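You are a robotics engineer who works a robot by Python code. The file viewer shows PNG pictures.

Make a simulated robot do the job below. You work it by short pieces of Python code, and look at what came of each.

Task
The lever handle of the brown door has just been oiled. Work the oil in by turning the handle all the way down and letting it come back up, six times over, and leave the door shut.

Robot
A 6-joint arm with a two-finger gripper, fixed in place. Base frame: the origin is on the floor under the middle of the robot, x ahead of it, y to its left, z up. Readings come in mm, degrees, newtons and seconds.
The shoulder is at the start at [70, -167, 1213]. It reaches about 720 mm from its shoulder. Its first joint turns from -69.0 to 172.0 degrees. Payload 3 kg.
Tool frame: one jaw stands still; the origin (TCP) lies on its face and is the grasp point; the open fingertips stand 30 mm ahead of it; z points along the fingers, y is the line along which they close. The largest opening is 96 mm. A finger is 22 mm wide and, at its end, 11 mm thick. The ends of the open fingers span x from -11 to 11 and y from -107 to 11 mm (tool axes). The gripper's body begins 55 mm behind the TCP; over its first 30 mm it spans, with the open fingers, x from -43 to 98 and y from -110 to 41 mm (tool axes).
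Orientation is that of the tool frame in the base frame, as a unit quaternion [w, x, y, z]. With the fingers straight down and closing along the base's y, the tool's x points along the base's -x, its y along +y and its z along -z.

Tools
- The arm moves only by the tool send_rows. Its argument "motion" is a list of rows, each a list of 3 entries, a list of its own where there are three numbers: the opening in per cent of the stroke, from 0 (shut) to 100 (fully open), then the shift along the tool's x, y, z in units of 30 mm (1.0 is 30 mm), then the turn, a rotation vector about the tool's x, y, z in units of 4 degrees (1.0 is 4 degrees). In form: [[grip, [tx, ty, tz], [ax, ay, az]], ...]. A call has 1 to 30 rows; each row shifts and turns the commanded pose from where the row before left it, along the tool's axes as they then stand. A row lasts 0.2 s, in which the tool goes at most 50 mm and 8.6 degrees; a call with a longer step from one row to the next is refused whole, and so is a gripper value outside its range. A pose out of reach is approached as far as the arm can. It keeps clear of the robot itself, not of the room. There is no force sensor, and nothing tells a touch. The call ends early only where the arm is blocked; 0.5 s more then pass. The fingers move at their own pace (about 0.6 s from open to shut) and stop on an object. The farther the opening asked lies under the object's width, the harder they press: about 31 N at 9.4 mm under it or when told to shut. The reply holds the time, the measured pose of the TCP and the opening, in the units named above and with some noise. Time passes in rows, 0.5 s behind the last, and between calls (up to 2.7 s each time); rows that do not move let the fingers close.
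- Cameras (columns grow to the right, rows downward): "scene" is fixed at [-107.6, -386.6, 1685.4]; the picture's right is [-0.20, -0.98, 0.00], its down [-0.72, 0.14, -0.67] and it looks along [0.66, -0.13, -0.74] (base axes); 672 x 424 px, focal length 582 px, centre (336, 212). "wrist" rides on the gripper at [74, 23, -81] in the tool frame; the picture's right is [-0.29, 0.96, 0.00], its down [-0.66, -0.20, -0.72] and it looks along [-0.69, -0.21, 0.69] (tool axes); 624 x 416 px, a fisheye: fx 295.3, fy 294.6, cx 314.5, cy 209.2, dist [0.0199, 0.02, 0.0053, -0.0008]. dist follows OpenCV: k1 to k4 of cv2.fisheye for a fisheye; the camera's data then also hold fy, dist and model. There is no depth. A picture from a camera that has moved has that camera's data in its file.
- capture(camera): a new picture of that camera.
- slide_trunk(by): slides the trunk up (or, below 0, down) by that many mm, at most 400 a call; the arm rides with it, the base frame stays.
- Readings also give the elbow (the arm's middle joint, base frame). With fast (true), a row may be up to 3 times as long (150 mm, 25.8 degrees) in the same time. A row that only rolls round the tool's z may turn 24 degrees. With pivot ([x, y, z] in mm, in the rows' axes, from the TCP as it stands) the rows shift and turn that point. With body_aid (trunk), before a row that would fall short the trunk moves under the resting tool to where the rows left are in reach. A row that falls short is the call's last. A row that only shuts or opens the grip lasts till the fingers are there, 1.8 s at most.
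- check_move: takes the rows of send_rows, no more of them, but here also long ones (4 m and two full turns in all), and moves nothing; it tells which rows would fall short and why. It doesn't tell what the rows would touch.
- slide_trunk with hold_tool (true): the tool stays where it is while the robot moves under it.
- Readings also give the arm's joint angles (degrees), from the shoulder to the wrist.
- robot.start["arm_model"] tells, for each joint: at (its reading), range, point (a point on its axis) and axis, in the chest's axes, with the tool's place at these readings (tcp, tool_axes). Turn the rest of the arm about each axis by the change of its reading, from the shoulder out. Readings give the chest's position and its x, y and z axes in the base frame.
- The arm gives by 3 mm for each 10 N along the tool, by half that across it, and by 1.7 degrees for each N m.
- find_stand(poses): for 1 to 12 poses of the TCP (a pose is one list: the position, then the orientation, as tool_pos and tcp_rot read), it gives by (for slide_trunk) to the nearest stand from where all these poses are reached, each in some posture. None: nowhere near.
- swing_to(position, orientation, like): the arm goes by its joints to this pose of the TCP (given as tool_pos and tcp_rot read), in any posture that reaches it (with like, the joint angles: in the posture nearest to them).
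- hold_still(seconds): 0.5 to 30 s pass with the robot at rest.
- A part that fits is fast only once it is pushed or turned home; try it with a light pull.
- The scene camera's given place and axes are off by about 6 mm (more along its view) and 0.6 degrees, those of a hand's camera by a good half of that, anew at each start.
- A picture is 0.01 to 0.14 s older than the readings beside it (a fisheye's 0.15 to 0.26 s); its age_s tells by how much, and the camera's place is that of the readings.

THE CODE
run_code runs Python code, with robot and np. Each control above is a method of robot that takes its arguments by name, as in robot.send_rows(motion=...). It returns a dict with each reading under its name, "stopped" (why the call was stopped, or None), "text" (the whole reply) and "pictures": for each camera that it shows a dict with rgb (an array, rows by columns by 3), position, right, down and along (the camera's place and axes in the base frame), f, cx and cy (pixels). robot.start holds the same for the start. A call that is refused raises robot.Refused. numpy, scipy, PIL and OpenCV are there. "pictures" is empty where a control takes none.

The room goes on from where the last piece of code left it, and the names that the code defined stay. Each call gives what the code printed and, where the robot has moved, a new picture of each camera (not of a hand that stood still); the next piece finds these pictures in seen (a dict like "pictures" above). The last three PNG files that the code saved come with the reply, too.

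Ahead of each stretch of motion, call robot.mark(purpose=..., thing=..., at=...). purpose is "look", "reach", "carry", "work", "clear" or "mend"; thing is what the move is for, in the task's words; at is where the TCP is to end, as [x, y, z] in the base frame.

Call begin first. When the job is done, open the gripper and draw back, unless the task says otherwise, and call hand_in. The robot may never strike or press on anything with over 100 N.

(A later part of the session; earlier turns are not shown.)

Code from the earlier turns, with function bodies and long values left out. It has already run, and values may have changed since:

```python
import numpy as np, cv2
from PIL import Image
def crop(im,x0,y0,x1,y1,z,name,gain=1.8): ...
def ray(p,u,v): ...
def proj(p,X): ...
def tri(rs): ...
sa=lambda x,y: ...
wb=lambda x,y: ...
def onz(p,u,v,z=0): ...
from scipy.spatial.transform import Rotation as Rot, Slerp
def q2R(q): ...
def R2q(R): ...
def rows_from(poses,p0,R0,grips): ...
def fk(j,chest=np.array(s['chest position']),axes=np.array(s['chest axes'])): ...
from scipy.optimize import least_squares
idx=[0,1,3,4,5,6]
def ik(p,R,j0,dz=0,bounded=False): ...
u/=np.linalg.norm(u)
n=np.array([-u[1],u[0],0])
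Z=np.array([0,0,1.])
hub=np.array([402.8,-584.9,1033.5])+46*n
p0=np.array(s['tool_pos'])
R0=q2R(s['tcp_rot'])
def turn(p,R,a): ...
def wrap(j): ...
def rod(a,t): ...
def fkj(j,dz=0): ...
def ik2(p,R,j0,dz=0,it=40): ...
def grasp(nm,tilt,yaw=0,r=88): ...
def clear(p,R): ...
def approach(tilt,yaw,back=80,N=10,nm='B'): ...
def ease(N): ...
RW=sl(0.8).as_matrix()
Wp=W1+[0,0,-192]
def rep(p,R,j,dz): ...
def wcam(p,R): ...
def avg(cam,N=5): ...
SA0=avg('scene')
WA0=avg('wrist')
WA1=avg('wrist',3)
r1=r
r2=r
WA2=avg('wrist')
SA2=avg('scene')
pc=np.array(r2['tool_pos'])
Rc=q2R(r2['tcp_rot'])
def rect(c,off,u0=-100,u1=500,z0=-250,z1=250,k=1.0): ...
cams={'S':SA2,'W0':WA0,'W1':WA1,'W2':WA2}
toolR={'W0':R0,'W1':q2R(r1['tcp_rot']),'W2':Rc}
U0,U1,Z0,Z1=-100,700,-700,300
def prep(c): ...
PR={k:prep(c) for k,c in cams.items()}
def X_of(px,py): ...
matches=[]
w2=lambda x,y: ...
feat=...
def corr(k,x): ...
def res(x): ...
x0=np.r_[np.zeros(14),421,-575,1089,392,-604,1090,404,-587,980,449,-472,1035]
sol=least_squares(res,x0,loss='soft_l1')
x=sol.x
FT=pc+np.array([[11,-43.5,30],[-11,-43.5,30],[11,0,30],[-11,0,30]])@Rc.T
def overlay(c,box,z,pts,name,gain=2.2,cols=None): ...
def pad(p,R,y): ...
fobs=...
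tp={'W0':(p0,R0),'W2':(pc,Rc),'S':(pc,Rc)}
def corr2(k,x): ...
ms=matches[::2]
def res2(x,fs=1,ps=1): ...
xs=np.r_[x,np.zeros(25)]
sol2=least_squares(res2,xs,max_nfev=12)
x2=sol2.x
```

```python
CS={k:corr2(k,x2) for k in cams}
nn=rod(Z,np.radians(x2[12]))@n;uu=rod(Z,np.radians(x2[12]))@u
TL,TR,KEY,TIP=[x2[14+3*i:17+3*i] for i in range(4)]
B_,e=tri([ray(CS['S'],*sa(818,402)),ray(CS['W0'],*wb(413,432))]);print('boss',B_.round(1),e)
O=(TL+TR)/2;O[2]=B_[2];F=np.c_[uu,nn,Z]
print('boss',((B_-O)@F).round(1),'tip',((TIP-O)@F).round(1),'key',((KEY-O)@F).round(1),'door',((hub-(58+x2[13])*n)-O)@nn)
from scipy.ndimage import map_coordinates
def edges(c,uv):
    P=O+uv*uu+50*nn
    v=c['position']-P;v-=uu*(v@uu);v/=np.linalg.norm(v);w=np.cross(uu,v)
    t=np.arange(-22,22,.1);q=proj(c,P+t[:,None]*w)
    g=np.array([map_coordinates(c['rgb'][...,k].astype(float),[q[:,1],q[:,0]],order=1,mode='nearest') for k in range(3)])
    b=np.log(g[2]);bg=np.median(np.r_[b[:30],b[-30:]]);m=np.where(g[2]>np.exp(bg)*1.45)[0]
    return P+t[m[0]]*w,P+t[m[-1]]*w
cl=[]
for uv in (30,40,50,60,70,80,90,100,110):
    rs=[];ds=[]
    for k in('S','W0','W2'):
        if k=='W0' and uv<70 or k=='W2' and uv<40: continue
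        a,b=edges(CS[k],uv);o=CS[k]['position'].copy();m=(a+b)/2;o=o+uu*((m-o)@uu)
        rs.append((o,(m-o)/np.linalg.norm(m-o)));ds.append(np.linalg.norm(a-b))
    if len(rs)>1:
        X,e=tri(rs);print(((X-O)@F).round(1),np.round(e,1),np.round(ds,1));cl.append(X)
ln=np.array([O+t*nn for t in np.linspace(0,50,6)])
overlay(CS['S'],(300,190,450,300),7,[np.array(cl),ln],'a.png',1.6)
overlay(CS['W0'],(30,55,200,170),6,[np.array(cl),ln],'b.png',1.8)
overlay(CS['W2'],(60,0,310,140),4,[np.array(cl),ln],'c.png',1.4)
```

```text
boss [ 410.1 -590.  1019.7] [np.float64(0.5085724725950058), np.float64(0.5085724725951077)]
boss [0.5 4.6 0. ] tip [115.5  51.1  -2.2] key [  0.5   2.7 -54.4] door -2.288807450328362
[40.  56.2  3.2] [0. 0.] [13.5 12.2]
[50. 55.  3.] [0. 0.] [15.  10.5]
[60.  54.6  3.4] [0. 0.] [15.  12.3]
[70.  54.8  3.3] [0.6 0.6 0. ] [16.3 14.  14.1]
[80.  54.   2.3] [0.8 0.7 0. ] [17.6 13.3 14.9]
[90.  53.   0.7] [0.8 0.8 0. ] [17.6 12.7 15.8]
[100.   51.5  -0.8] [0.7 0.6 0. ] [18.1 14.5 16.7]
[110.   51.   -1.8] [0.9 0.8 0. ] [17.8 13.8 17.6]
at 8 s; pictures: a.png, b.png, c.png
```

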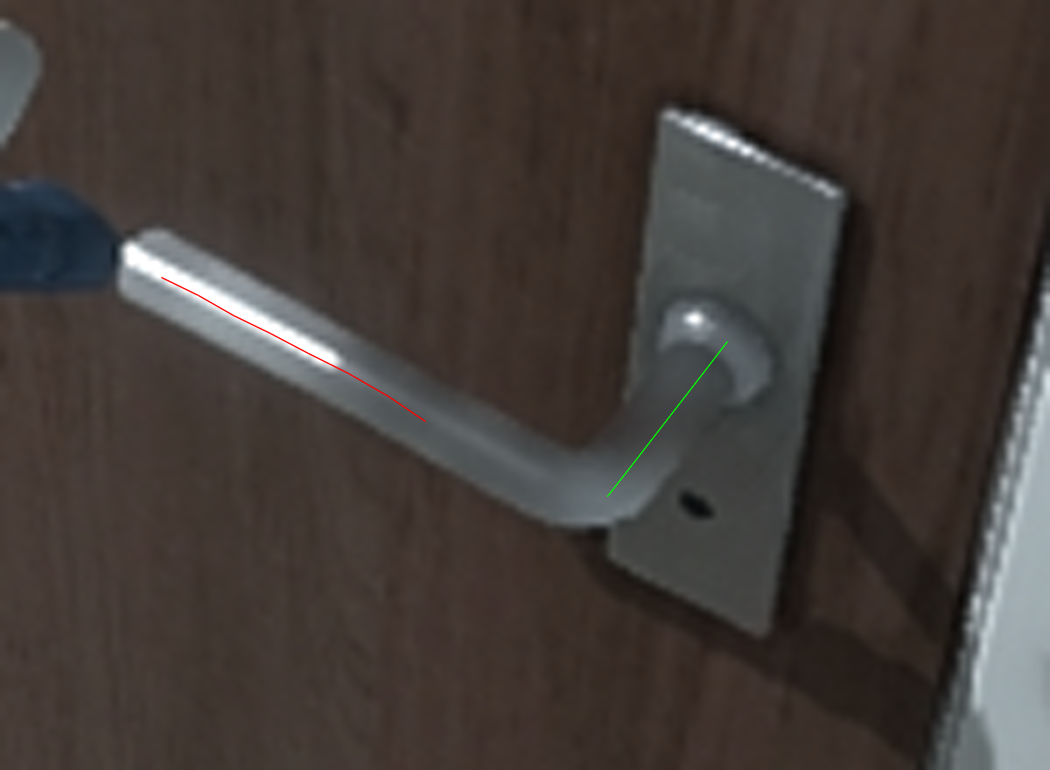

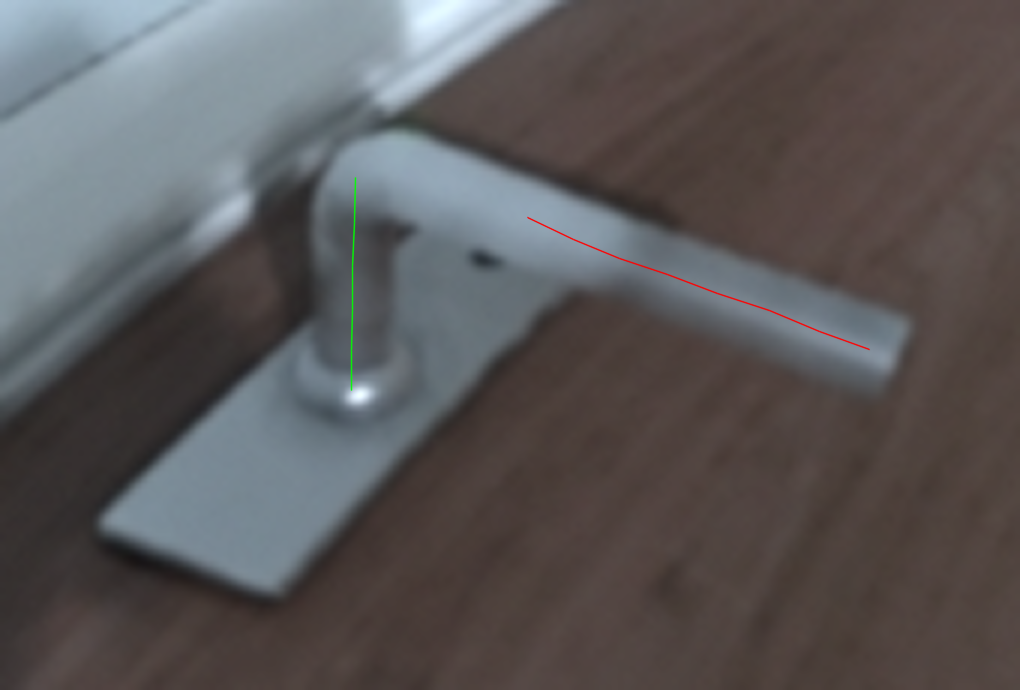

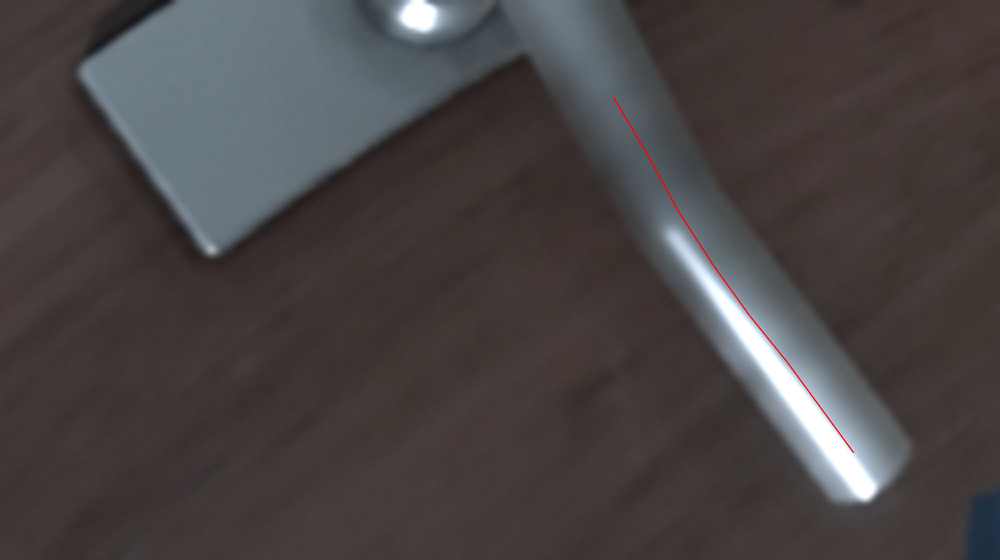

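```python
HUB=O+0.5*uu+53*nn
LC=O+90*uu+53*nn+0.7*Z
RG=rod(uu,np.radians(30))@np.c_[-uu,-Z,-nn]
ld=uu-0.095*nn-0.125*Z;ld/=np.linalg.norm(ld)
y=RG[:,1]-ld*(RG[:,1]@ld);y/=np.linalg.norm(y);xx=RG[:,0]-y*(RG[:,0]@y);xx/=np.linalg.norm(xx)
RG=np.c_[xx,y,np.cross(xx,y)];print(RG.T@F,RG.T@ld)
pA=LC+RG@np.array([0,15.5,-11])
pcmd,Rcmd=Wp.copy()+[0,0,1.5],RW.copy()
pcmd=pc.copy();Rcmd=Rc.copy()
c1=pA-RG[:,2]*42
sl2=Slerp([0,1],Rot.from_matrix([Rcmd,RG]))
path=[((1-t)**2*pcmd+2*t*(1-t)*c1+t*t*pA,sl2(min(1,t*1.5)).as_matrix()) for t in ease(8)]
j=np.array(r2['joint angles'])
for p,R in path:
    j,e,sv=ik2(p,R,j,-320);print(p.round(0),j[idx].round(0),round(sv),(R.T@(LC-p)).round(1),(R.T@(TIP-p)).round(1))
rows=rows_from(path,pcmd,Rcmd,46)
print(robot.check_move(motion=rows)['text'])
```

```text
[[-9.98234338e-01 -3.01413924e-02  5.11830420e-02]
 [-5.93987148e-02  5.06545857e-01 -8.60164570e-01]
 [-1.53295380e-17 -8.61686017e-01 -5.07441828e-01]] [-9.89645657e-01  1.73915394e-17  1.43532136e-01]
[ 387. -420. 1057.] [ 16. 143.  85. -73.  73. 139.] 81 [  6.4 -29.7  91.9] [-18.9 -25.7  93.9]
[ 391. -429. 1051.] [ 16. 140.  87. -77.  71. 138.] 79 [  5.3 -25.1  80.9] [-20.2 -21.9  83.1]
[ 397. -440. 1043.] [ 17. 137.  88. -82.  70. 137.] 76 [  4.  -20.7  68. ] [-21.5 -18.5  70.5]
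[ 403. -451. 1036.] [ 18. 133.  90. -87.  68. 136.] 72 [  2.9 -17.3  54.3] [-22.7 -16.2  57. ]
[ 410. -461. 1028.] [ 19. 130.  91. -93.  66. 135.] 66 [  2.1 -15.2  41. ] [-23.5 -15.1  44. ]
[ 416. -470. 1022.] [ 18. 128.  90. -94.  65. 134.] 64 [  0.7 -15.3  28.4] [-24.8 -15.3  31.5]
[ 422. -476. 1016.] [ 17. 127.  89. -95.  64. 134.] 63 [  0.1 -15.5  18.1] [-25.4 -15.4  21.2]
[ 426. -481. 1013.] [ 16. 127.  88. -95.  63. 134.] 62 [  0.  -15.5  11. ] [-25.6 -15.5  14.1]
every row is in reach
at 8 s; pictures: scene, wrist
```

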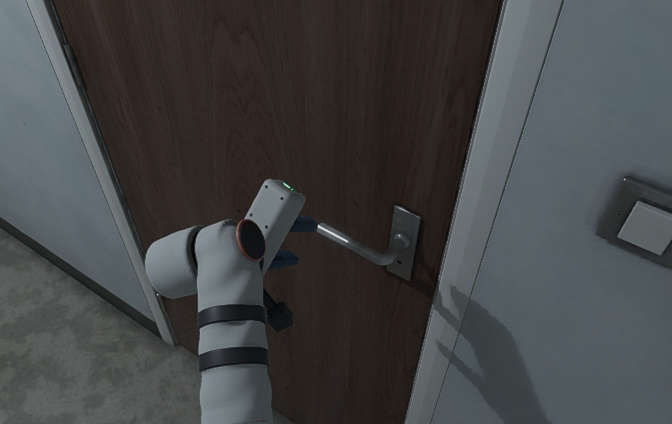

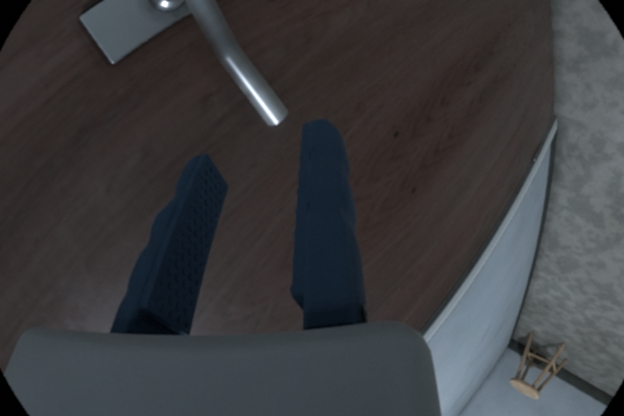

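```python
robot.mark(purpose='reach',thing='lever handle of the brown door',at=[float(v) for v in LC+RG@np.array([0,8,-11])])
r=robot.send_rows(motion=rows);r3=r;print(r['text']);pcmd,Rcmd=path[-1]
p3=np.array(r['tool_pos']);R3=q2R(r['tcp_rot'])
print((p3-pcmd).round(1),np.degrees(Rot.from_matrix(Rcmd.T@R3).as_rotvec()).round(2))
WA3=avg('wrist');SA3=avg('scene')
def wcal(c,R,x=None):
    x=x2 if x is None else x
    c=dict(c);y=x[26:];Q=Rot.from_rotvec(R@np.radians(x[9:12])).as_matrix()
    c['position']=c['position']+R@x[6:9]
    for a in('right','down','along'):c[a]=Q@c[a]
    c['f']=c['f']*(1+y[0]/100);c['fy']=c['fy']*(1+y[0]/100);c['cx']+=y[1];c['cy']+=y[2]
    return c
def scal(c):
    d=dict(CS['S']);d['rgb']=c['rgb'];return d
CL=np.array(cl+[TIP])
overlay(wcal(WA3,R3),(130,0,400,260),4,[CL,pad(p3,R3,0),pad(p3,R3,-43.5)],'a.png',2)
overlay(scal(SA3),(280,170,450,310),7,[CL,pad(p3,R3,0),pad(p3,R3,-43.5)],'b.png',1.8)
```

```text
time_s: 10.4
tool_pos: [425.0, -479.9, 1012.4]
tcp_rot: [0.174, -0.355, 0.793, -0.464]
gripper_width: 43.5
joint angles: [15.5, 127.6, 0.0, 88.2, -94.7, 63.3, 134.5]
elbow: [55.6, -374.7, 1056.3]
joints allow a turn about the tool's z of: [30.0, -300.0]
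trunk travel left (down, up): [-471.0, 469.0]
chest position: [-0.6, -1.9, 893.1]
chest axes: [[1.0, 0.0, -0.0001], [0.0, 1.0, 0.0025], [0.0001, -0.0025, 1.0]]
[-1.2  1.  -0.2] [-0.13  0.28  0.01]
at 10 s; pictures: scene, wrist, a.png, b.png
```

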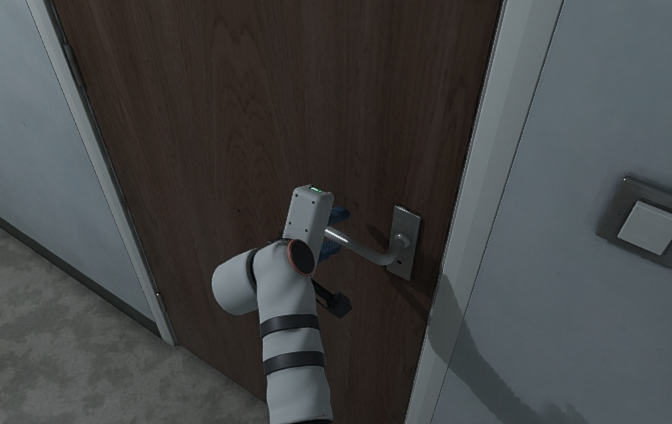

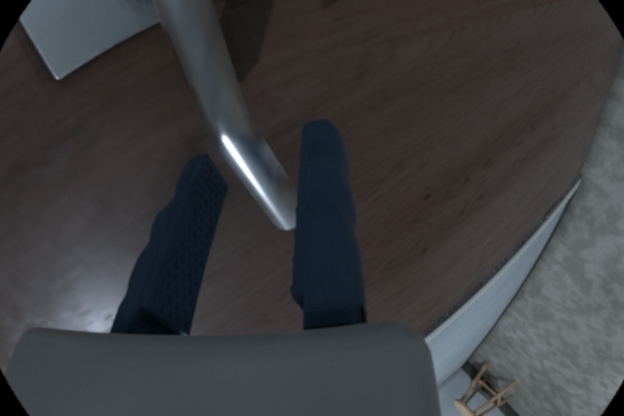

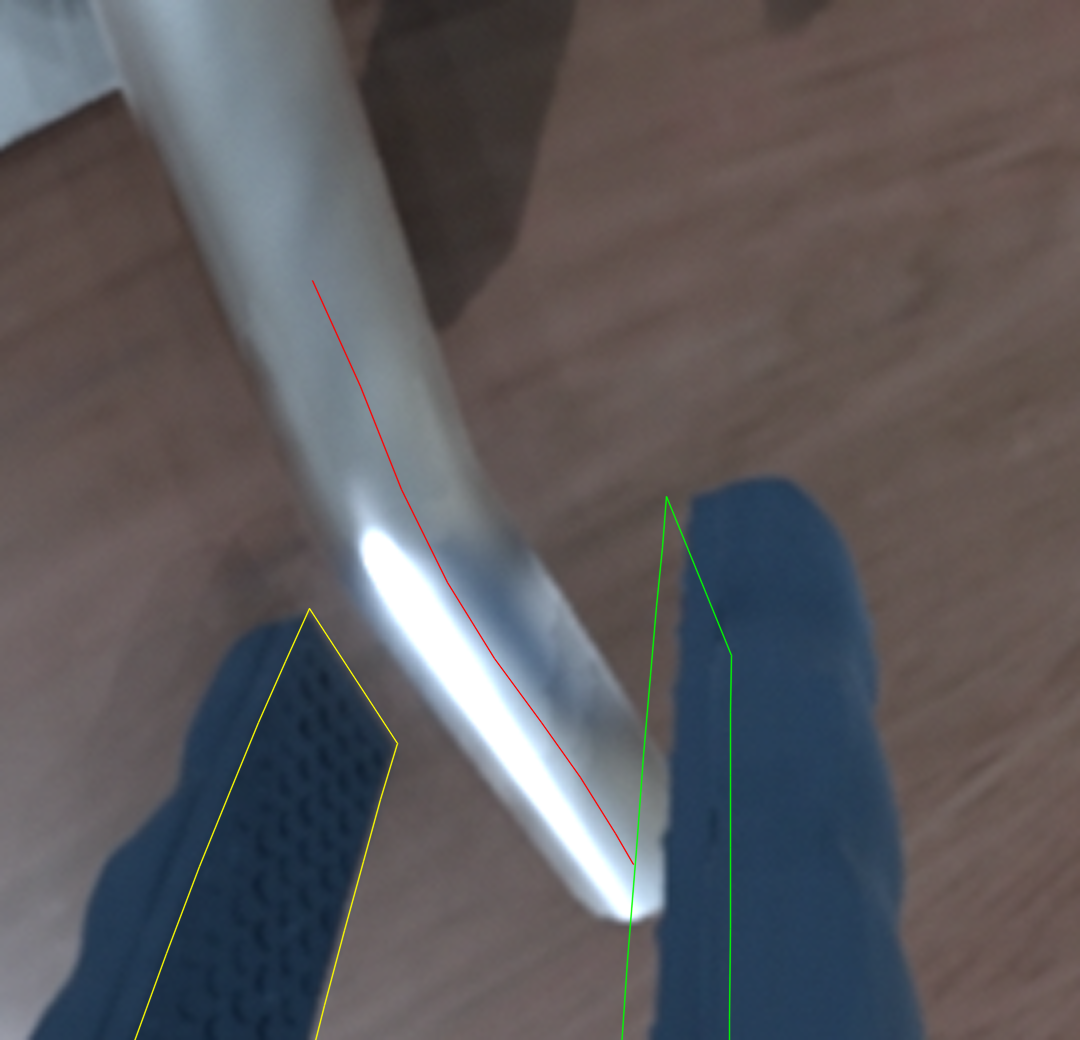

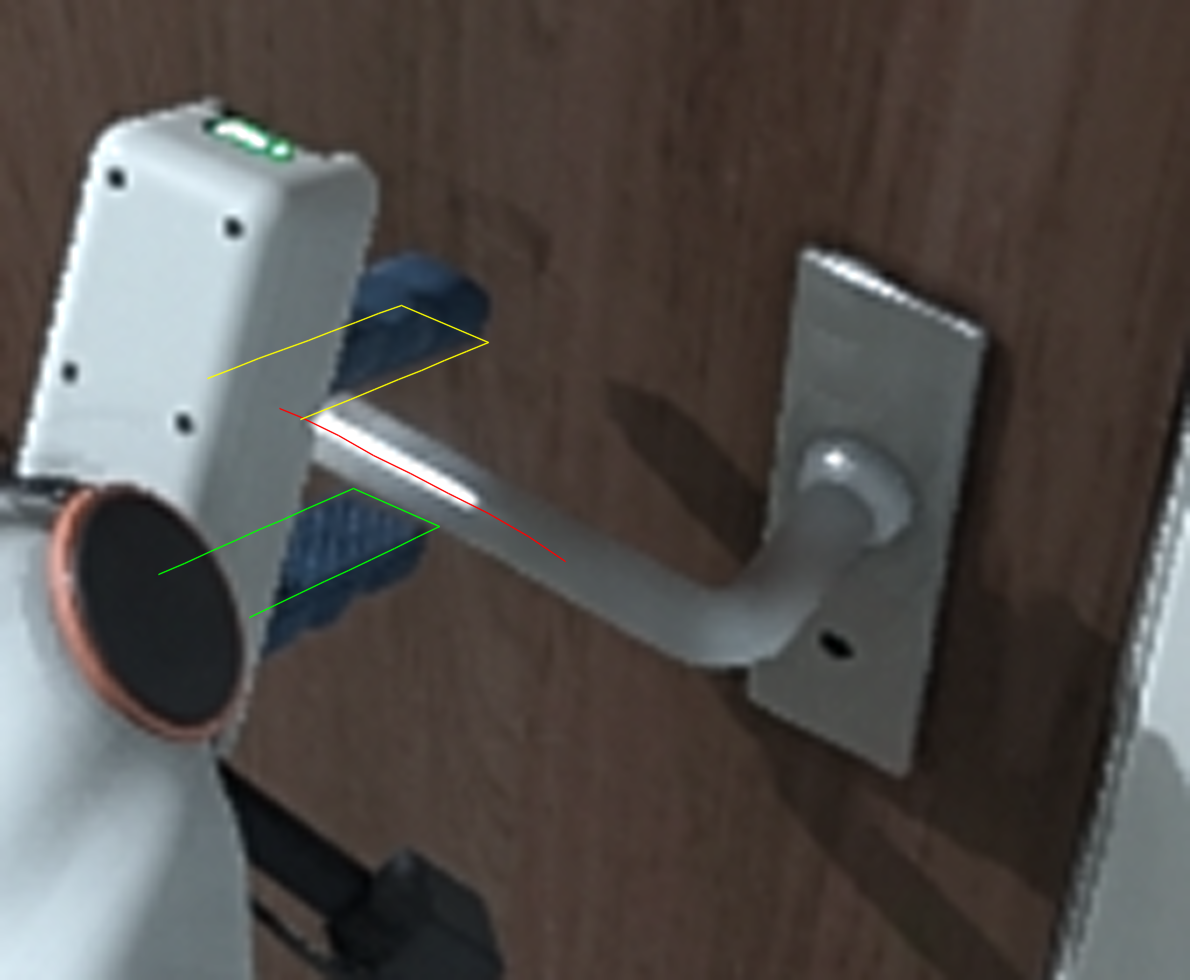

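```python
print((R3.T@(LC-p3)).round(1))
pG=pcmd+Rcmd@np.array([0,-7.3,1.5])
rows=rows_from([(pcmd+(pG-pcmd)*.6,RG),(pG,RG),(pG,RG)],pcmd,Rcmd,[30,12,0])
r=robot.send_rows(motion=rows);r4=r;print(r['text']);pcmd=pG.copy()
def dev(r):
    p=np.array(r['tool_pos']);R=q2R(r['tcp_rot'])
    return (Rcmd.T@(p-pcmd)).round(1),np.degrees(Rot.from_matrix(Rcmd.T@R).as_rotvec()).round(2),r['gripper_width']
print(dev(r))
p4=np.array(r['tool_pos']);R4=q2R(r['tcp_rot'])
WA4=avg('wrist');SA4=avg('scene')
overlay(wcal(WA4,R4),(130,0,400,260),4,[CL],'a.png',2)
overlay(scal(SA4),(280,170,450,310),7,[CL],'b.png',1.8)
```

```text
[ -0.2 -16.5  12.2]
time_s: 11.7
tool_pos: [428.7, -481.4, 1019.0]
tcp_rot: [0.172, -0.36, 0.792, -0.462]
gripper_width: 15.4
joint angles: [14.1, 128.9, 0.0, 85.8, -92.4, 62.2, 132.1]
elbow: [59.9, -369.8, 1063.4]
joints allow a turn about the tool's z of: [40.0, -300.0]
trunk travel left (down, up): [-471.0, 469.0]
chest position: [-0.1, -1.9, 894.2]
chest axes: [[1.0, 0.0001, 0.0002], [-0.0001, 1.0, 0.0015], [-0.0002, -0.0015, 1.0]]
(array([-1. ,  0.7, -2.9]), array([-0.44,  0.09, -0.55]), 15.4)
at 12 s; pictures: scene, wrist, a.png, b.png
```

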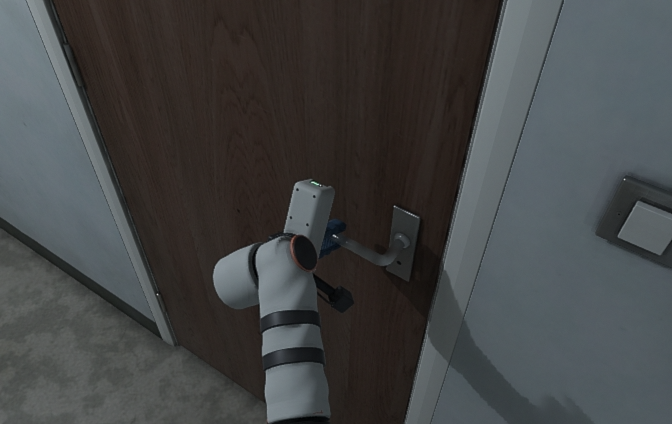

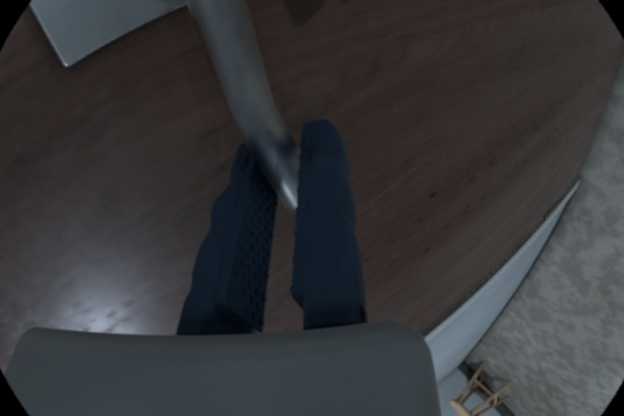

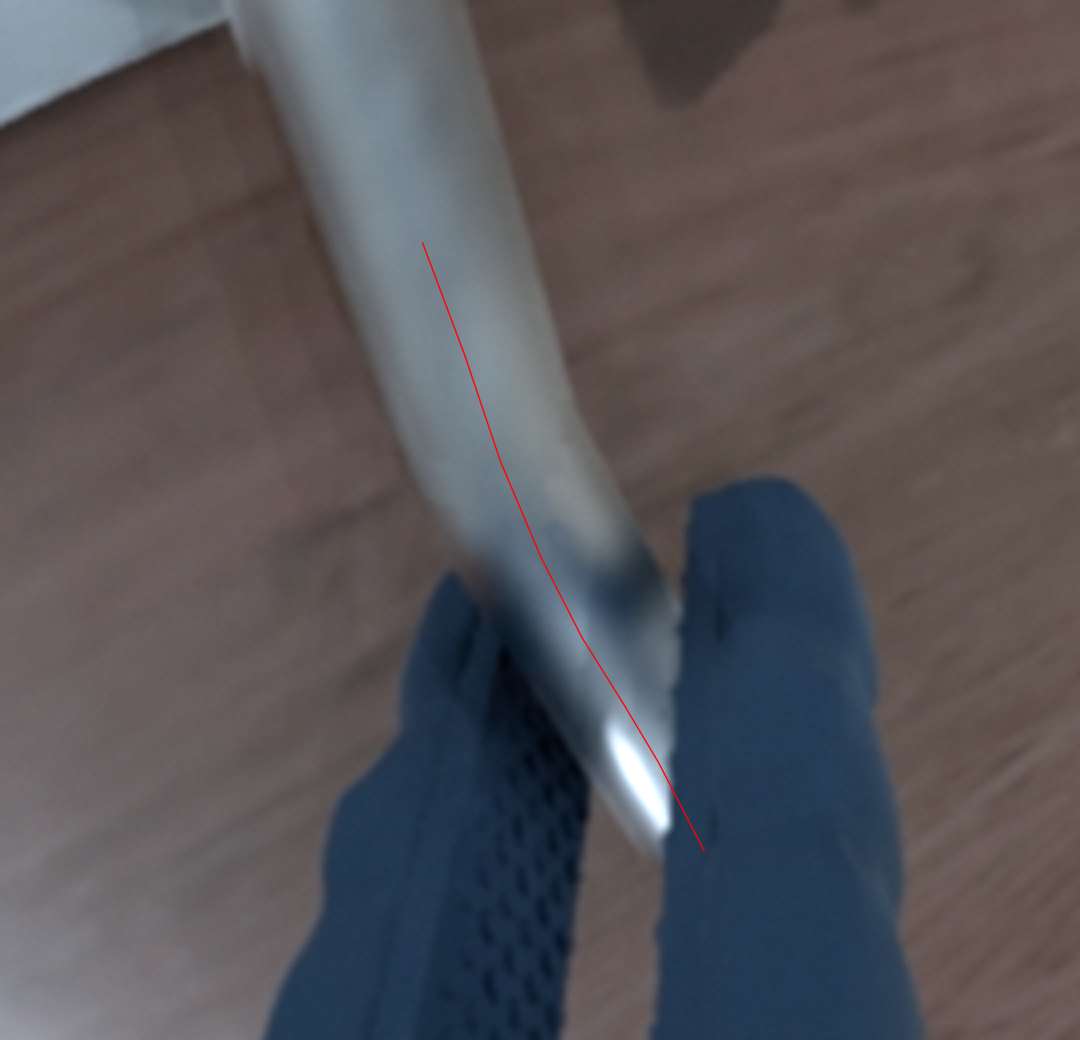

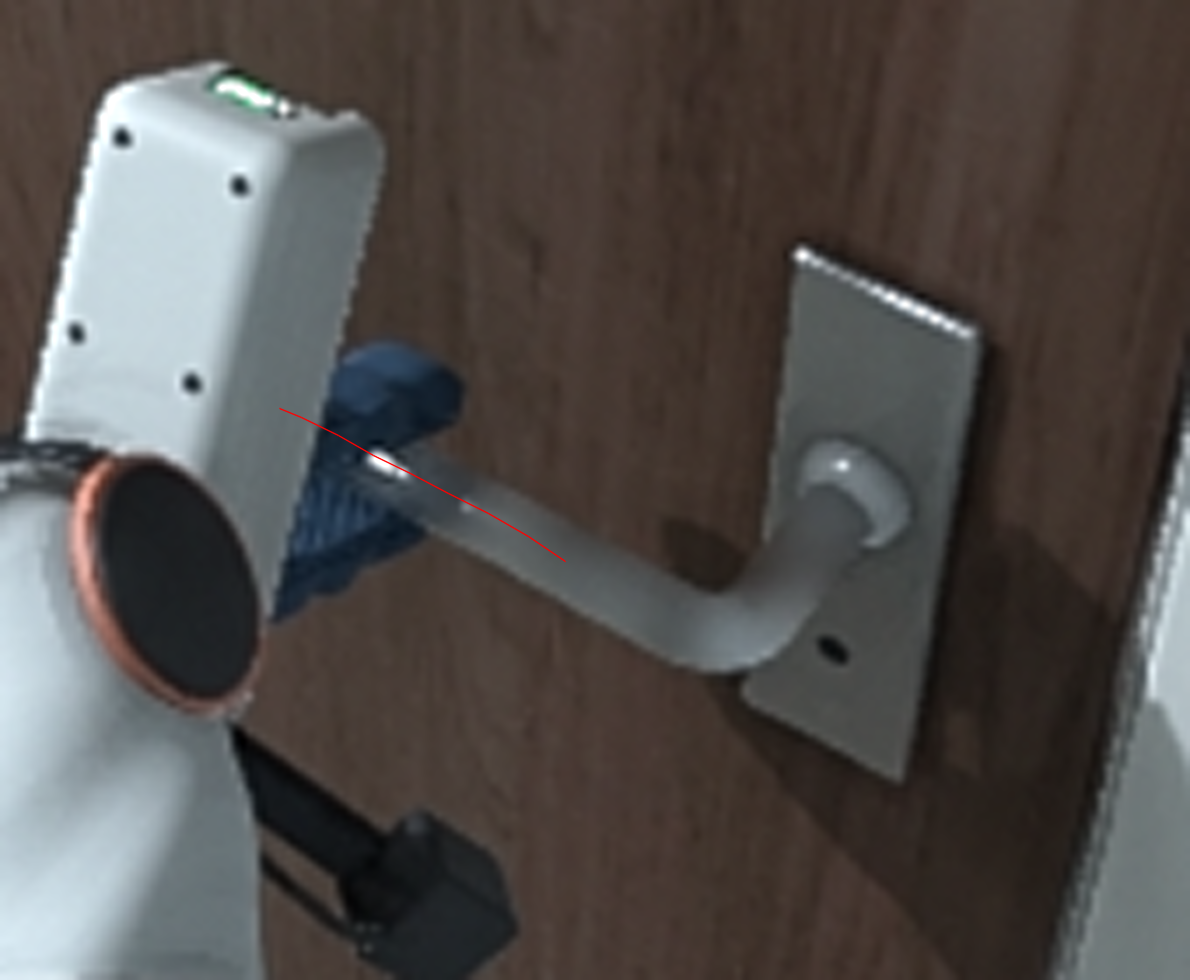

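```python
AXS=np.cross(uu,-Z)
def pose(a,bias=2.5):
    Q=rod(AXS,np.radians(a));return HUB+Q@(pG-HUB)-bias*nn,Q@RG
acur=0
def go(angles,bias=2.5):
    global pcmd,Rcmd,acur
    bs=[bias]*len(angles) if np.isscalar(bias) else bias
    P=[pose(a,b) for a,b in zip(angles,bs)]
    r=robot.send_rows(motion=rows_from(P,pcmd,Rcmd,0));pcmd,Rcmd=P[-1];acur=angles[-1]
    report(r);return r
def report(r):
    p=np.array(r['tool_pos']);R=q2R(r['tcp_rot']);Q=rod(AXS,np.radians(acur))
    Lp=p+R@(R4.T@(LC-p4));v=(Lp-HUB)@F
    print('cmd',acur,'stopped',r['stopped'],'t',r['time_s'],'dev(rad,n,up)',((p-pcmd)@(Q@F)).round(1),'rot',dev(r)[1],'w',r['gripper_width'],
      'lever ang %.1f r %.1f n %.1f'%(np.degrees(np.arctan2(0.7,90)-np.arctan2(v[2],v[0])),np.hypot(v[0],v[2]),v[1]),r['joint angles'])
print(robot.check_move(motion=rows_from([pose(a) for a in range(5,61,5)],pcmd,Rcmd,0))['text'])
robot.mark(purpose='work',thing='lever handle of the brown door: turn it all the way down (1 of 6)',at=[float(v) for v in pose(40)[0]])
r=go([2,6,11,16,21,24],[2,2.5,2.5,2.5,2.5,2.5])
def look(r,a,N=3):
    p=np.array(r['tool_pos']);R=q2R(r['tcp_rot'])
    W=avg('wrist',N);S=avg('scene',N)
    Q=rod(AXS,np.radians(a));C=HUB+(CL-HUB)@Q.T
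    overlay(wcal(W,R),(130,0,400,260),3,[C],'a.png',2)
    overlay(scal(S),(280,190,450,330),6,[C],'b.png',1.8)
    return W,S
L24=look(r,24)
```

```text
every row is in reach
cmd 24 stopped None t 13.2 dev(rad,n,up) [0.2 3.2 2.4] rot [ 0.04 -0.07 -0.05] w 15.4 lever ang 22.9 r 88.7 n -2.2 [8.1, 131.7, 0.0, 92.2, -104.5, 67.2, 128.2]
at 13 s; pictures: scene, wrist, a.png, b.png
```

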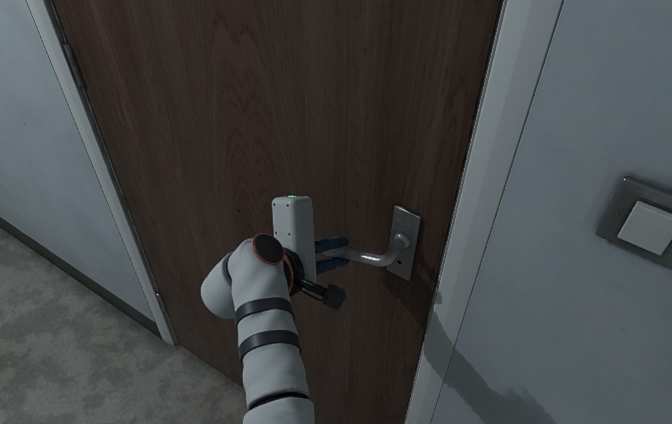

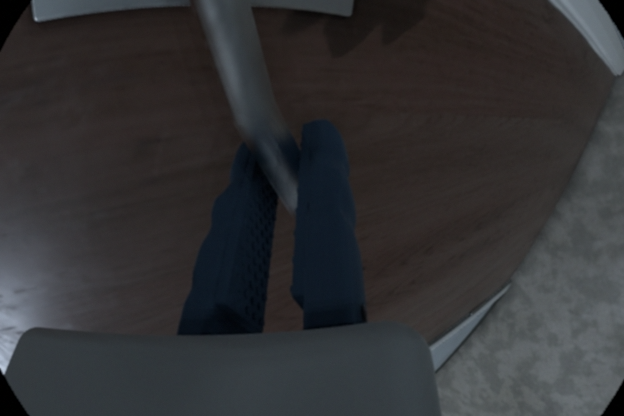

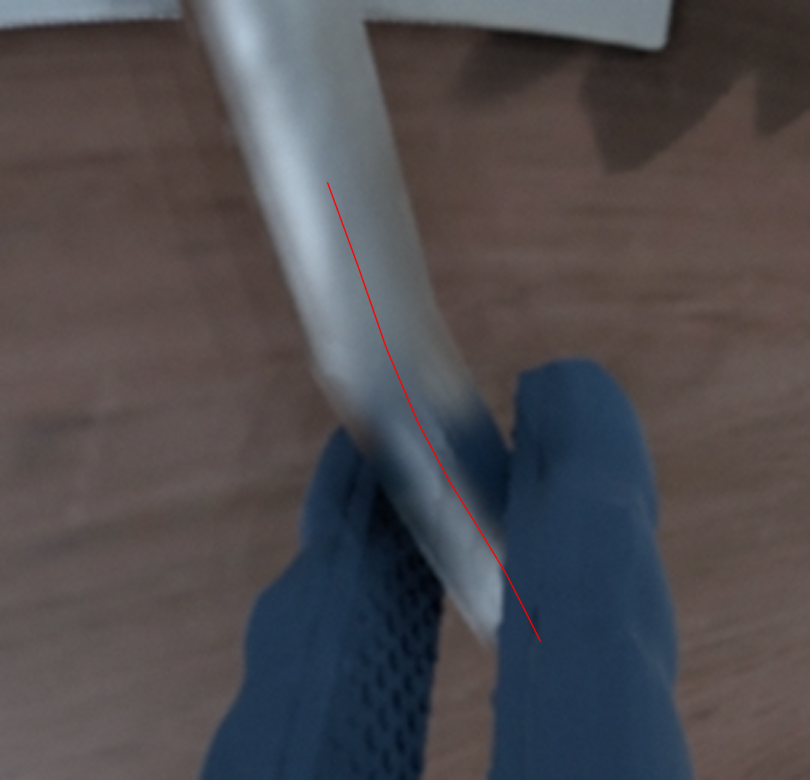

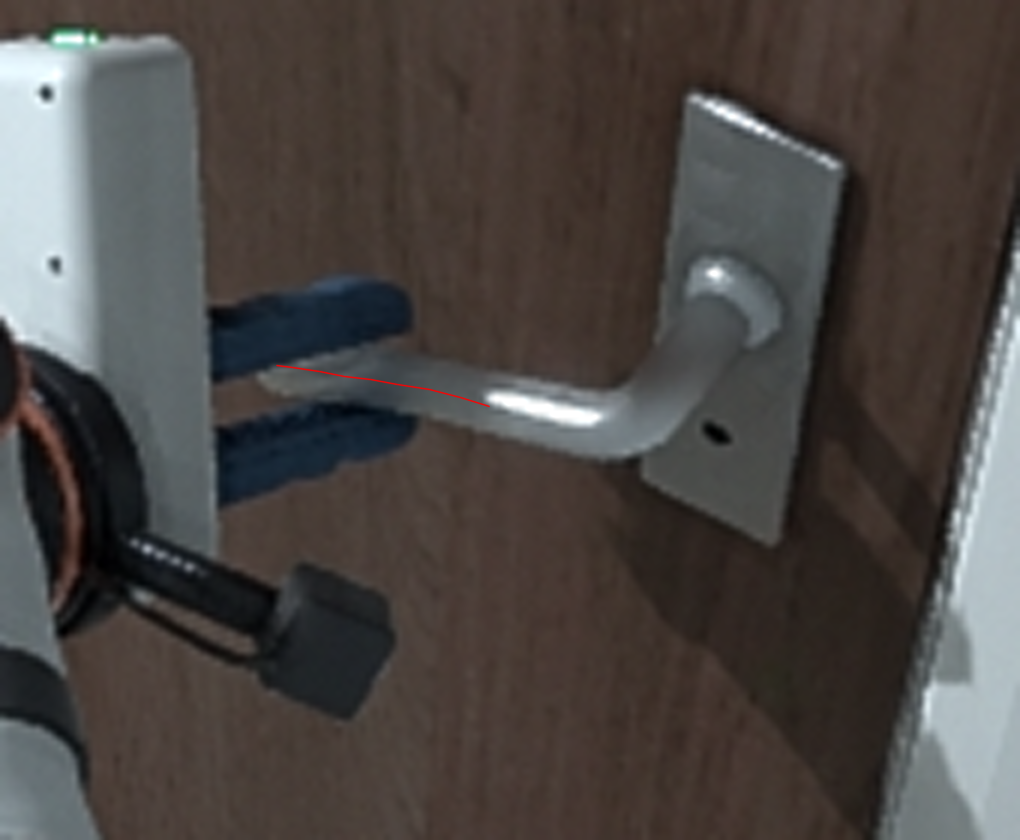

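```python
def updev(r): return float((np.array(r['tool_pos'])-pcmd)@(rod(AXS,np.radians(acur))@Z))
prev=updev(r)
while acur<50:
    r=go([acur+5]);d=updev(r)
    if r['stopped'] or d-prev>1.5 or r['gripper_width']>16.2 or d>6: break
    prev=d
Lx=look(r,acur)
```

```text
cmd 29 stopped None t 13.8 dev(rad,n,up) [0.8 3.3 1.6] rot [ 0.08  0.01 -0.14] w 15.4 lever ang 28.4 r 89.4 n -2.1 [6.9, 131.9, 0.0, 93.6, -107.5, 68.7, 127.1]
cmd 34 stopped None t 14.4 dev(rad,n,up) [0.4 4.  1. ] rot [-0.    0.1  -0.14] w 15.4 lever ang 33.8 r 88.9 n -1.4 [5.8, 132.0, 0.0, 95.1, -110.4, 70.3, 126.1]
cmd 39 stopped None t 15.0 dev(rad,n,up) [0.6 3.4 1.4] rot [ 0.09  0.04 -0.06] w 15.4 lever ang 38.5 r 89.1 n -2.0 [5.0, 131.6, 0.0, 96.7, -113.7, 72.2, 124.8]
cmd 44 stopped None t 15.6 dev(rad,n,up) [0.8 3.3 7.8] rot [ 0.68 -0.03  1.16] w 16.0 lever ang 39.3 r 89.5 n -2.1 [4.6, 130.8, 0.0, 98.2, -117.2, 73.7, 124.2]
at 16 s; pictures: scene, wrist, a.png, b.png
```

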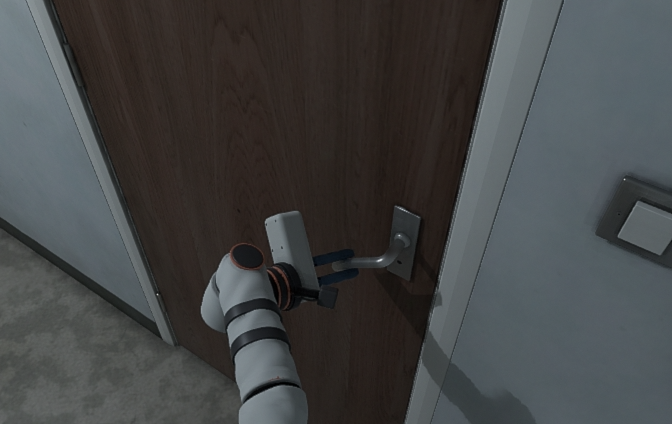

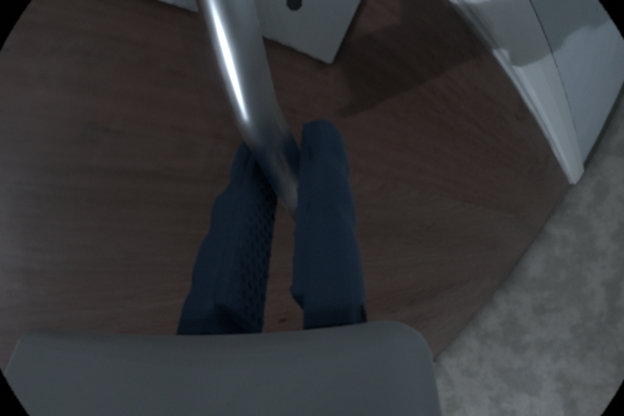

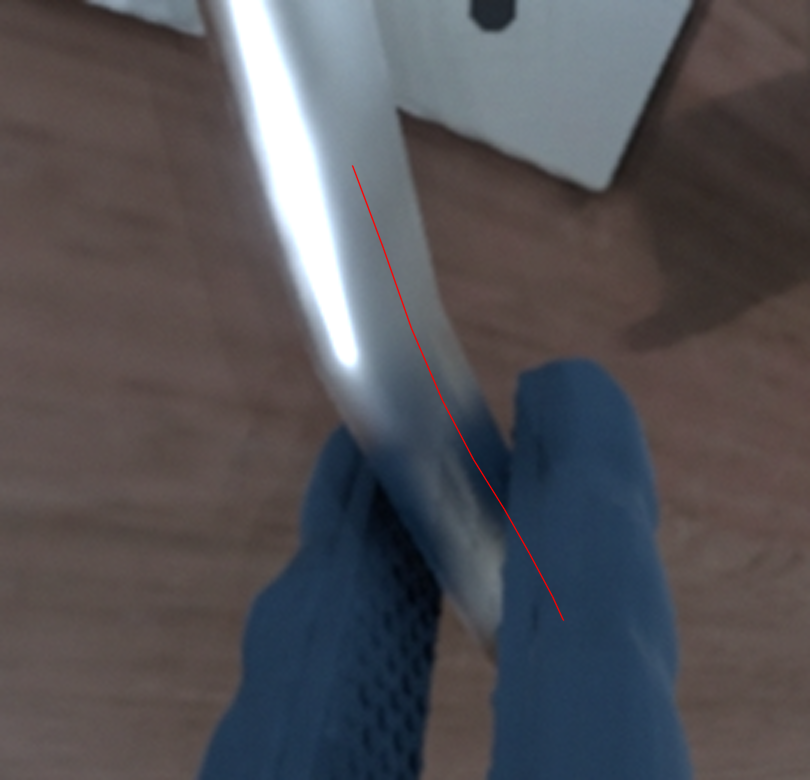

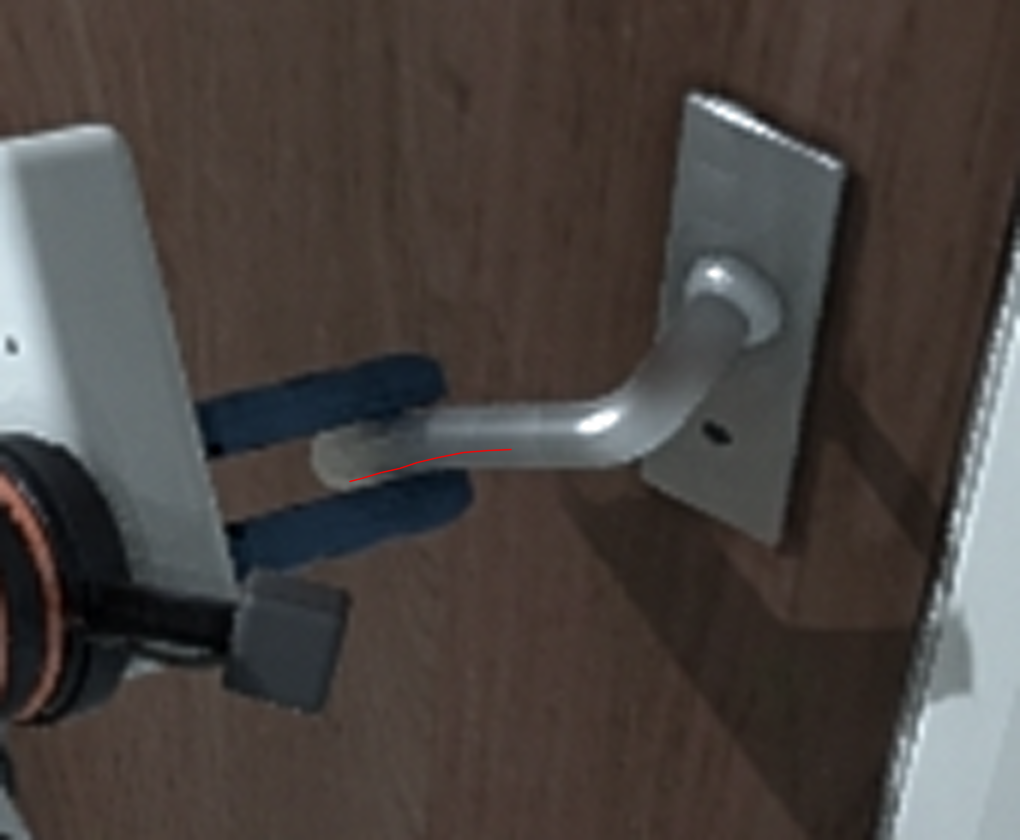

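```python
def arc(a0,a1,N=7):
    t=np.linspace(0,1,N+1)[1:];e=.35*t+.65*(3*t**2-2*t**3);return [float(v) for v in a0+(a1-a0)*e]
robot.mark(purpose='work',thing='lever handle of the brown door: let it come back up (1 of 6)',at=[float(v) for v in pose(-0.5)[0]])
r=go(arc(acur,-0.5,8))
Lu=look(r,0)
def sdiff(A,B,box):
    x0_,y0_,x1_,y1_=box
    a=A['rgb'][y0_:y1_,x0_:x1_].mean(2).astype(np.float32);b=B['rgb'][y0_:y1_,x0_:x1_].mean(2).astype(np.float32)
    w=np.eye(2,3,dtype=np.float32);cc,w=cv2.findTransformECC(a,b,w,cv2.MOTION_TRANSLATION,(3,100,1e-6),None,1);return w[:,2].round(2),round(cc,3)
print('plate',sdiff(SA0,Lu[1],(388,200,428,250)),'lever',sdiff(SA0,Lu[1],(348,236,392,270)))
print('at grasp: plate',sdiff(SA0,SA4,(388,200,428,250)),'lever',sdiff(SA0,SA4,(348,236,392,270)))
```

```text
cmd -0.5 stopped None t 17.6 dev(rad,n,up) [-0.4  3.1  0.6] rot [-0.2   0.22 -0.66] w 15.8 lever ang -0.4 r 88.1 n -2.3 [13.7, 129.0, 0.0, 85.2, -91.9, 61.8, 131.9]
plate (array([ 0.1 , -0.07], dtype=float32), 0.905) lever (array([-0.31,  0.09], dtype=float32), 0.83)
at grasp: plate (array([-0.45,  0.26], dtype=float32), 0.775) lever (array([-0.65,  0.6 ], dtype=float32), 0.903)
at 18 s; pictures: scene, wrist, a.png, b.png
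```

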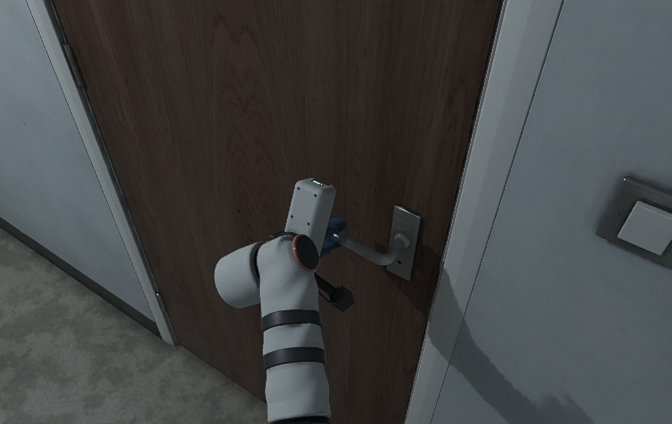

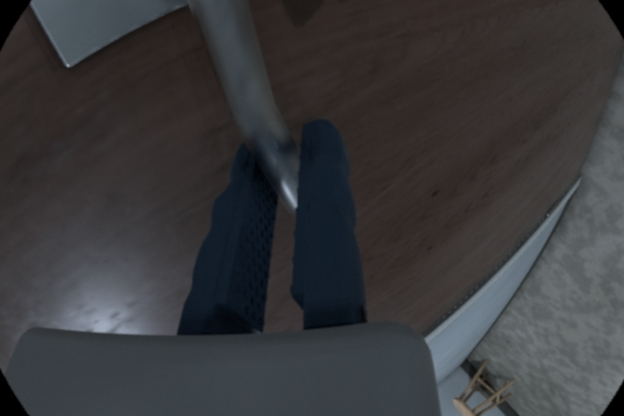

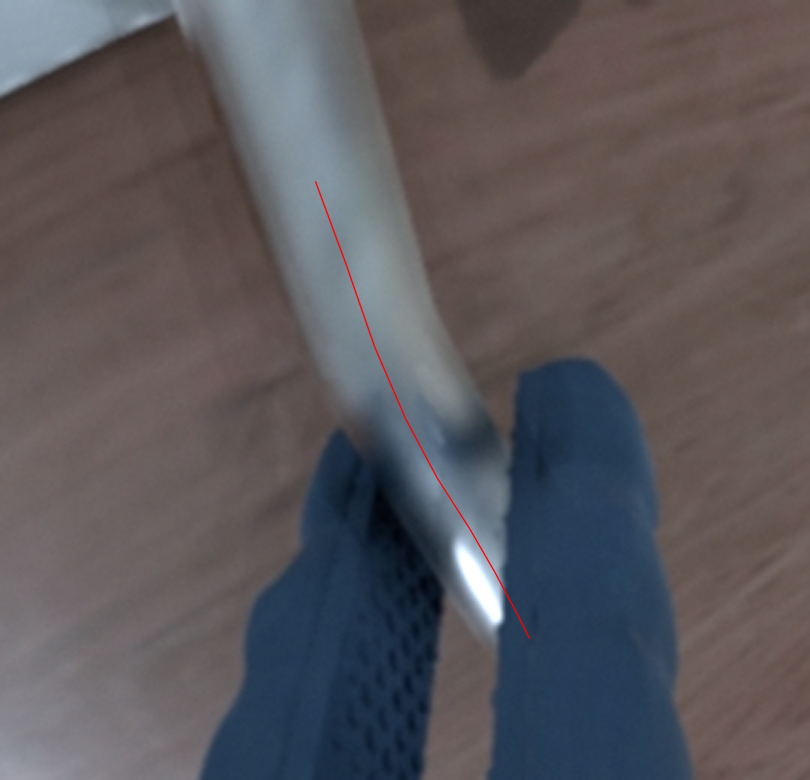

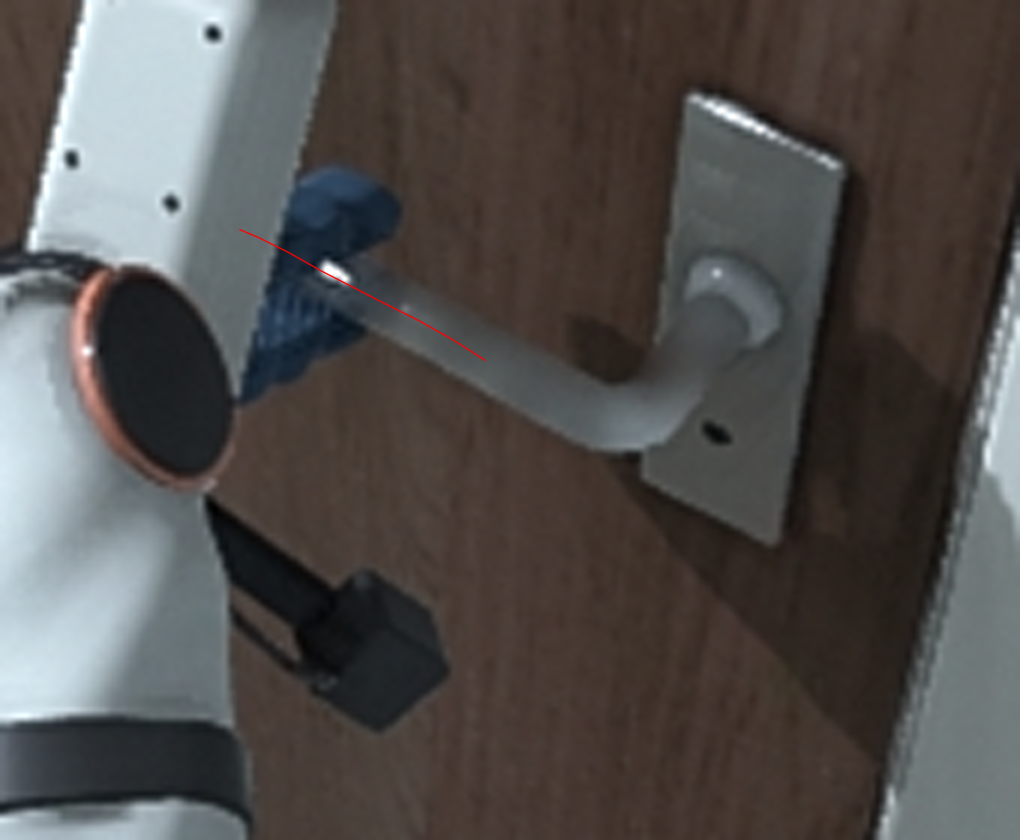

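```python
def cycle(k):
    robot.mark(purpose='work',thing='lever handle of the brown door: turn it all the way down (%d of 6)'%k,at=[float(v) for v in pose(42.5)[0]])
    r=go(arc(acur,42.5,8));S=avg('scene',2)
    print('  down',k,'vs stop picture: lever',sdiff(Lx[1],S,(352,252,392,274)),'plate',sdiff(SA0,S,(388,200,428,250)))
    if r['stopped'] or updev(r)<3 or r['gripper_width']>18: return False,r
    robot.mark(purpose='work',thing='lever handle of the brown door: let it come back up (%d of 6)'%k,at=[float(v) for v in pose(-0.7)[0]])
    r=go(arc(acur,-0.7,8));S=avg('scene',2)
    print('  up',k,'vs start picture: lever',sdiff(SA0,S,(348,236,392,270)),'plate',sdiff(SA0,S,(388,200,428,250)))
    return not r['stopped'],r
for k in (2,3):
    ok,r=cycle(k)
    if not ok: print('halt',k);break
Lu=look(r,acur)
```

```text
cmd 42.5 stopped None t 19.6 dev(rad,n,up) [-0.3  2.9  4.9] rot [ 0.37 -0.3   0.97] w 15.8 lever ang 39.8 r 88.3 n -2.4 [5.0, 130.7, 0.0, 97.7, -116.1, 73.2, 124.1]
  down 2 vs stop picture: lever (array([-0.01,  0.  ], dtype=float32), 0.999) plate (array([ 0.13, -0.04], dtype=float32), 0.929)
cmd -0.7000000000000028 stopped None t 21.5 dev(rad,n,up) [1.9 1.4 0.2] rot [-0.41  0.19 -0.88] w 15.8 lever ang -0.3 r 90.5 n -4.0 [13.6, 128.9, 0.0, 85.0, -91.8, 61.6, 131.8]
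  up 2 vs start picture: lever (array([-0.32,  0.12], dtype=float32), 0.835) plate (array([ 0.09, -0.07], dtype=float32), 0.904)
cmd 42.5 stopped None t 23.3 dev(rad,n,up) [1.  2.5 4.3] rot [ 0.44 -0.24  0.98] w 15.8 lever ang 40.2 r 89.5 n -2.9 [4.9, 130.8, 0.0, 97.7, -116.2, 73.2, 124.3]
  down 3 vs stop picture: lever (array([ 0.03, -0.01], dtype=float32), 0.999) plate (array([ 0.15, -0.05], dtype=float32), 0.927)
cmd -0.7000000000000028 stopped None t 25.3 dev(rad,n,up) [-0.7  3.1  0.3] rot [-0.35  0.3  -0.77] w 15.8 lever ang -0.4 r 87.9 n -2.3 [13.5, 129.1, 0.0, 85.0, -91.8, 61.6, 131.9]
  up 3 vs start picture: lever (array([-0.29,  0.1 ], dtype=float32), 0.832) plate (array([ 0.11, -0.06], dtype=float32), 0.9)
at 25 s; pictures: scene, wrist, a.png, b.png
```

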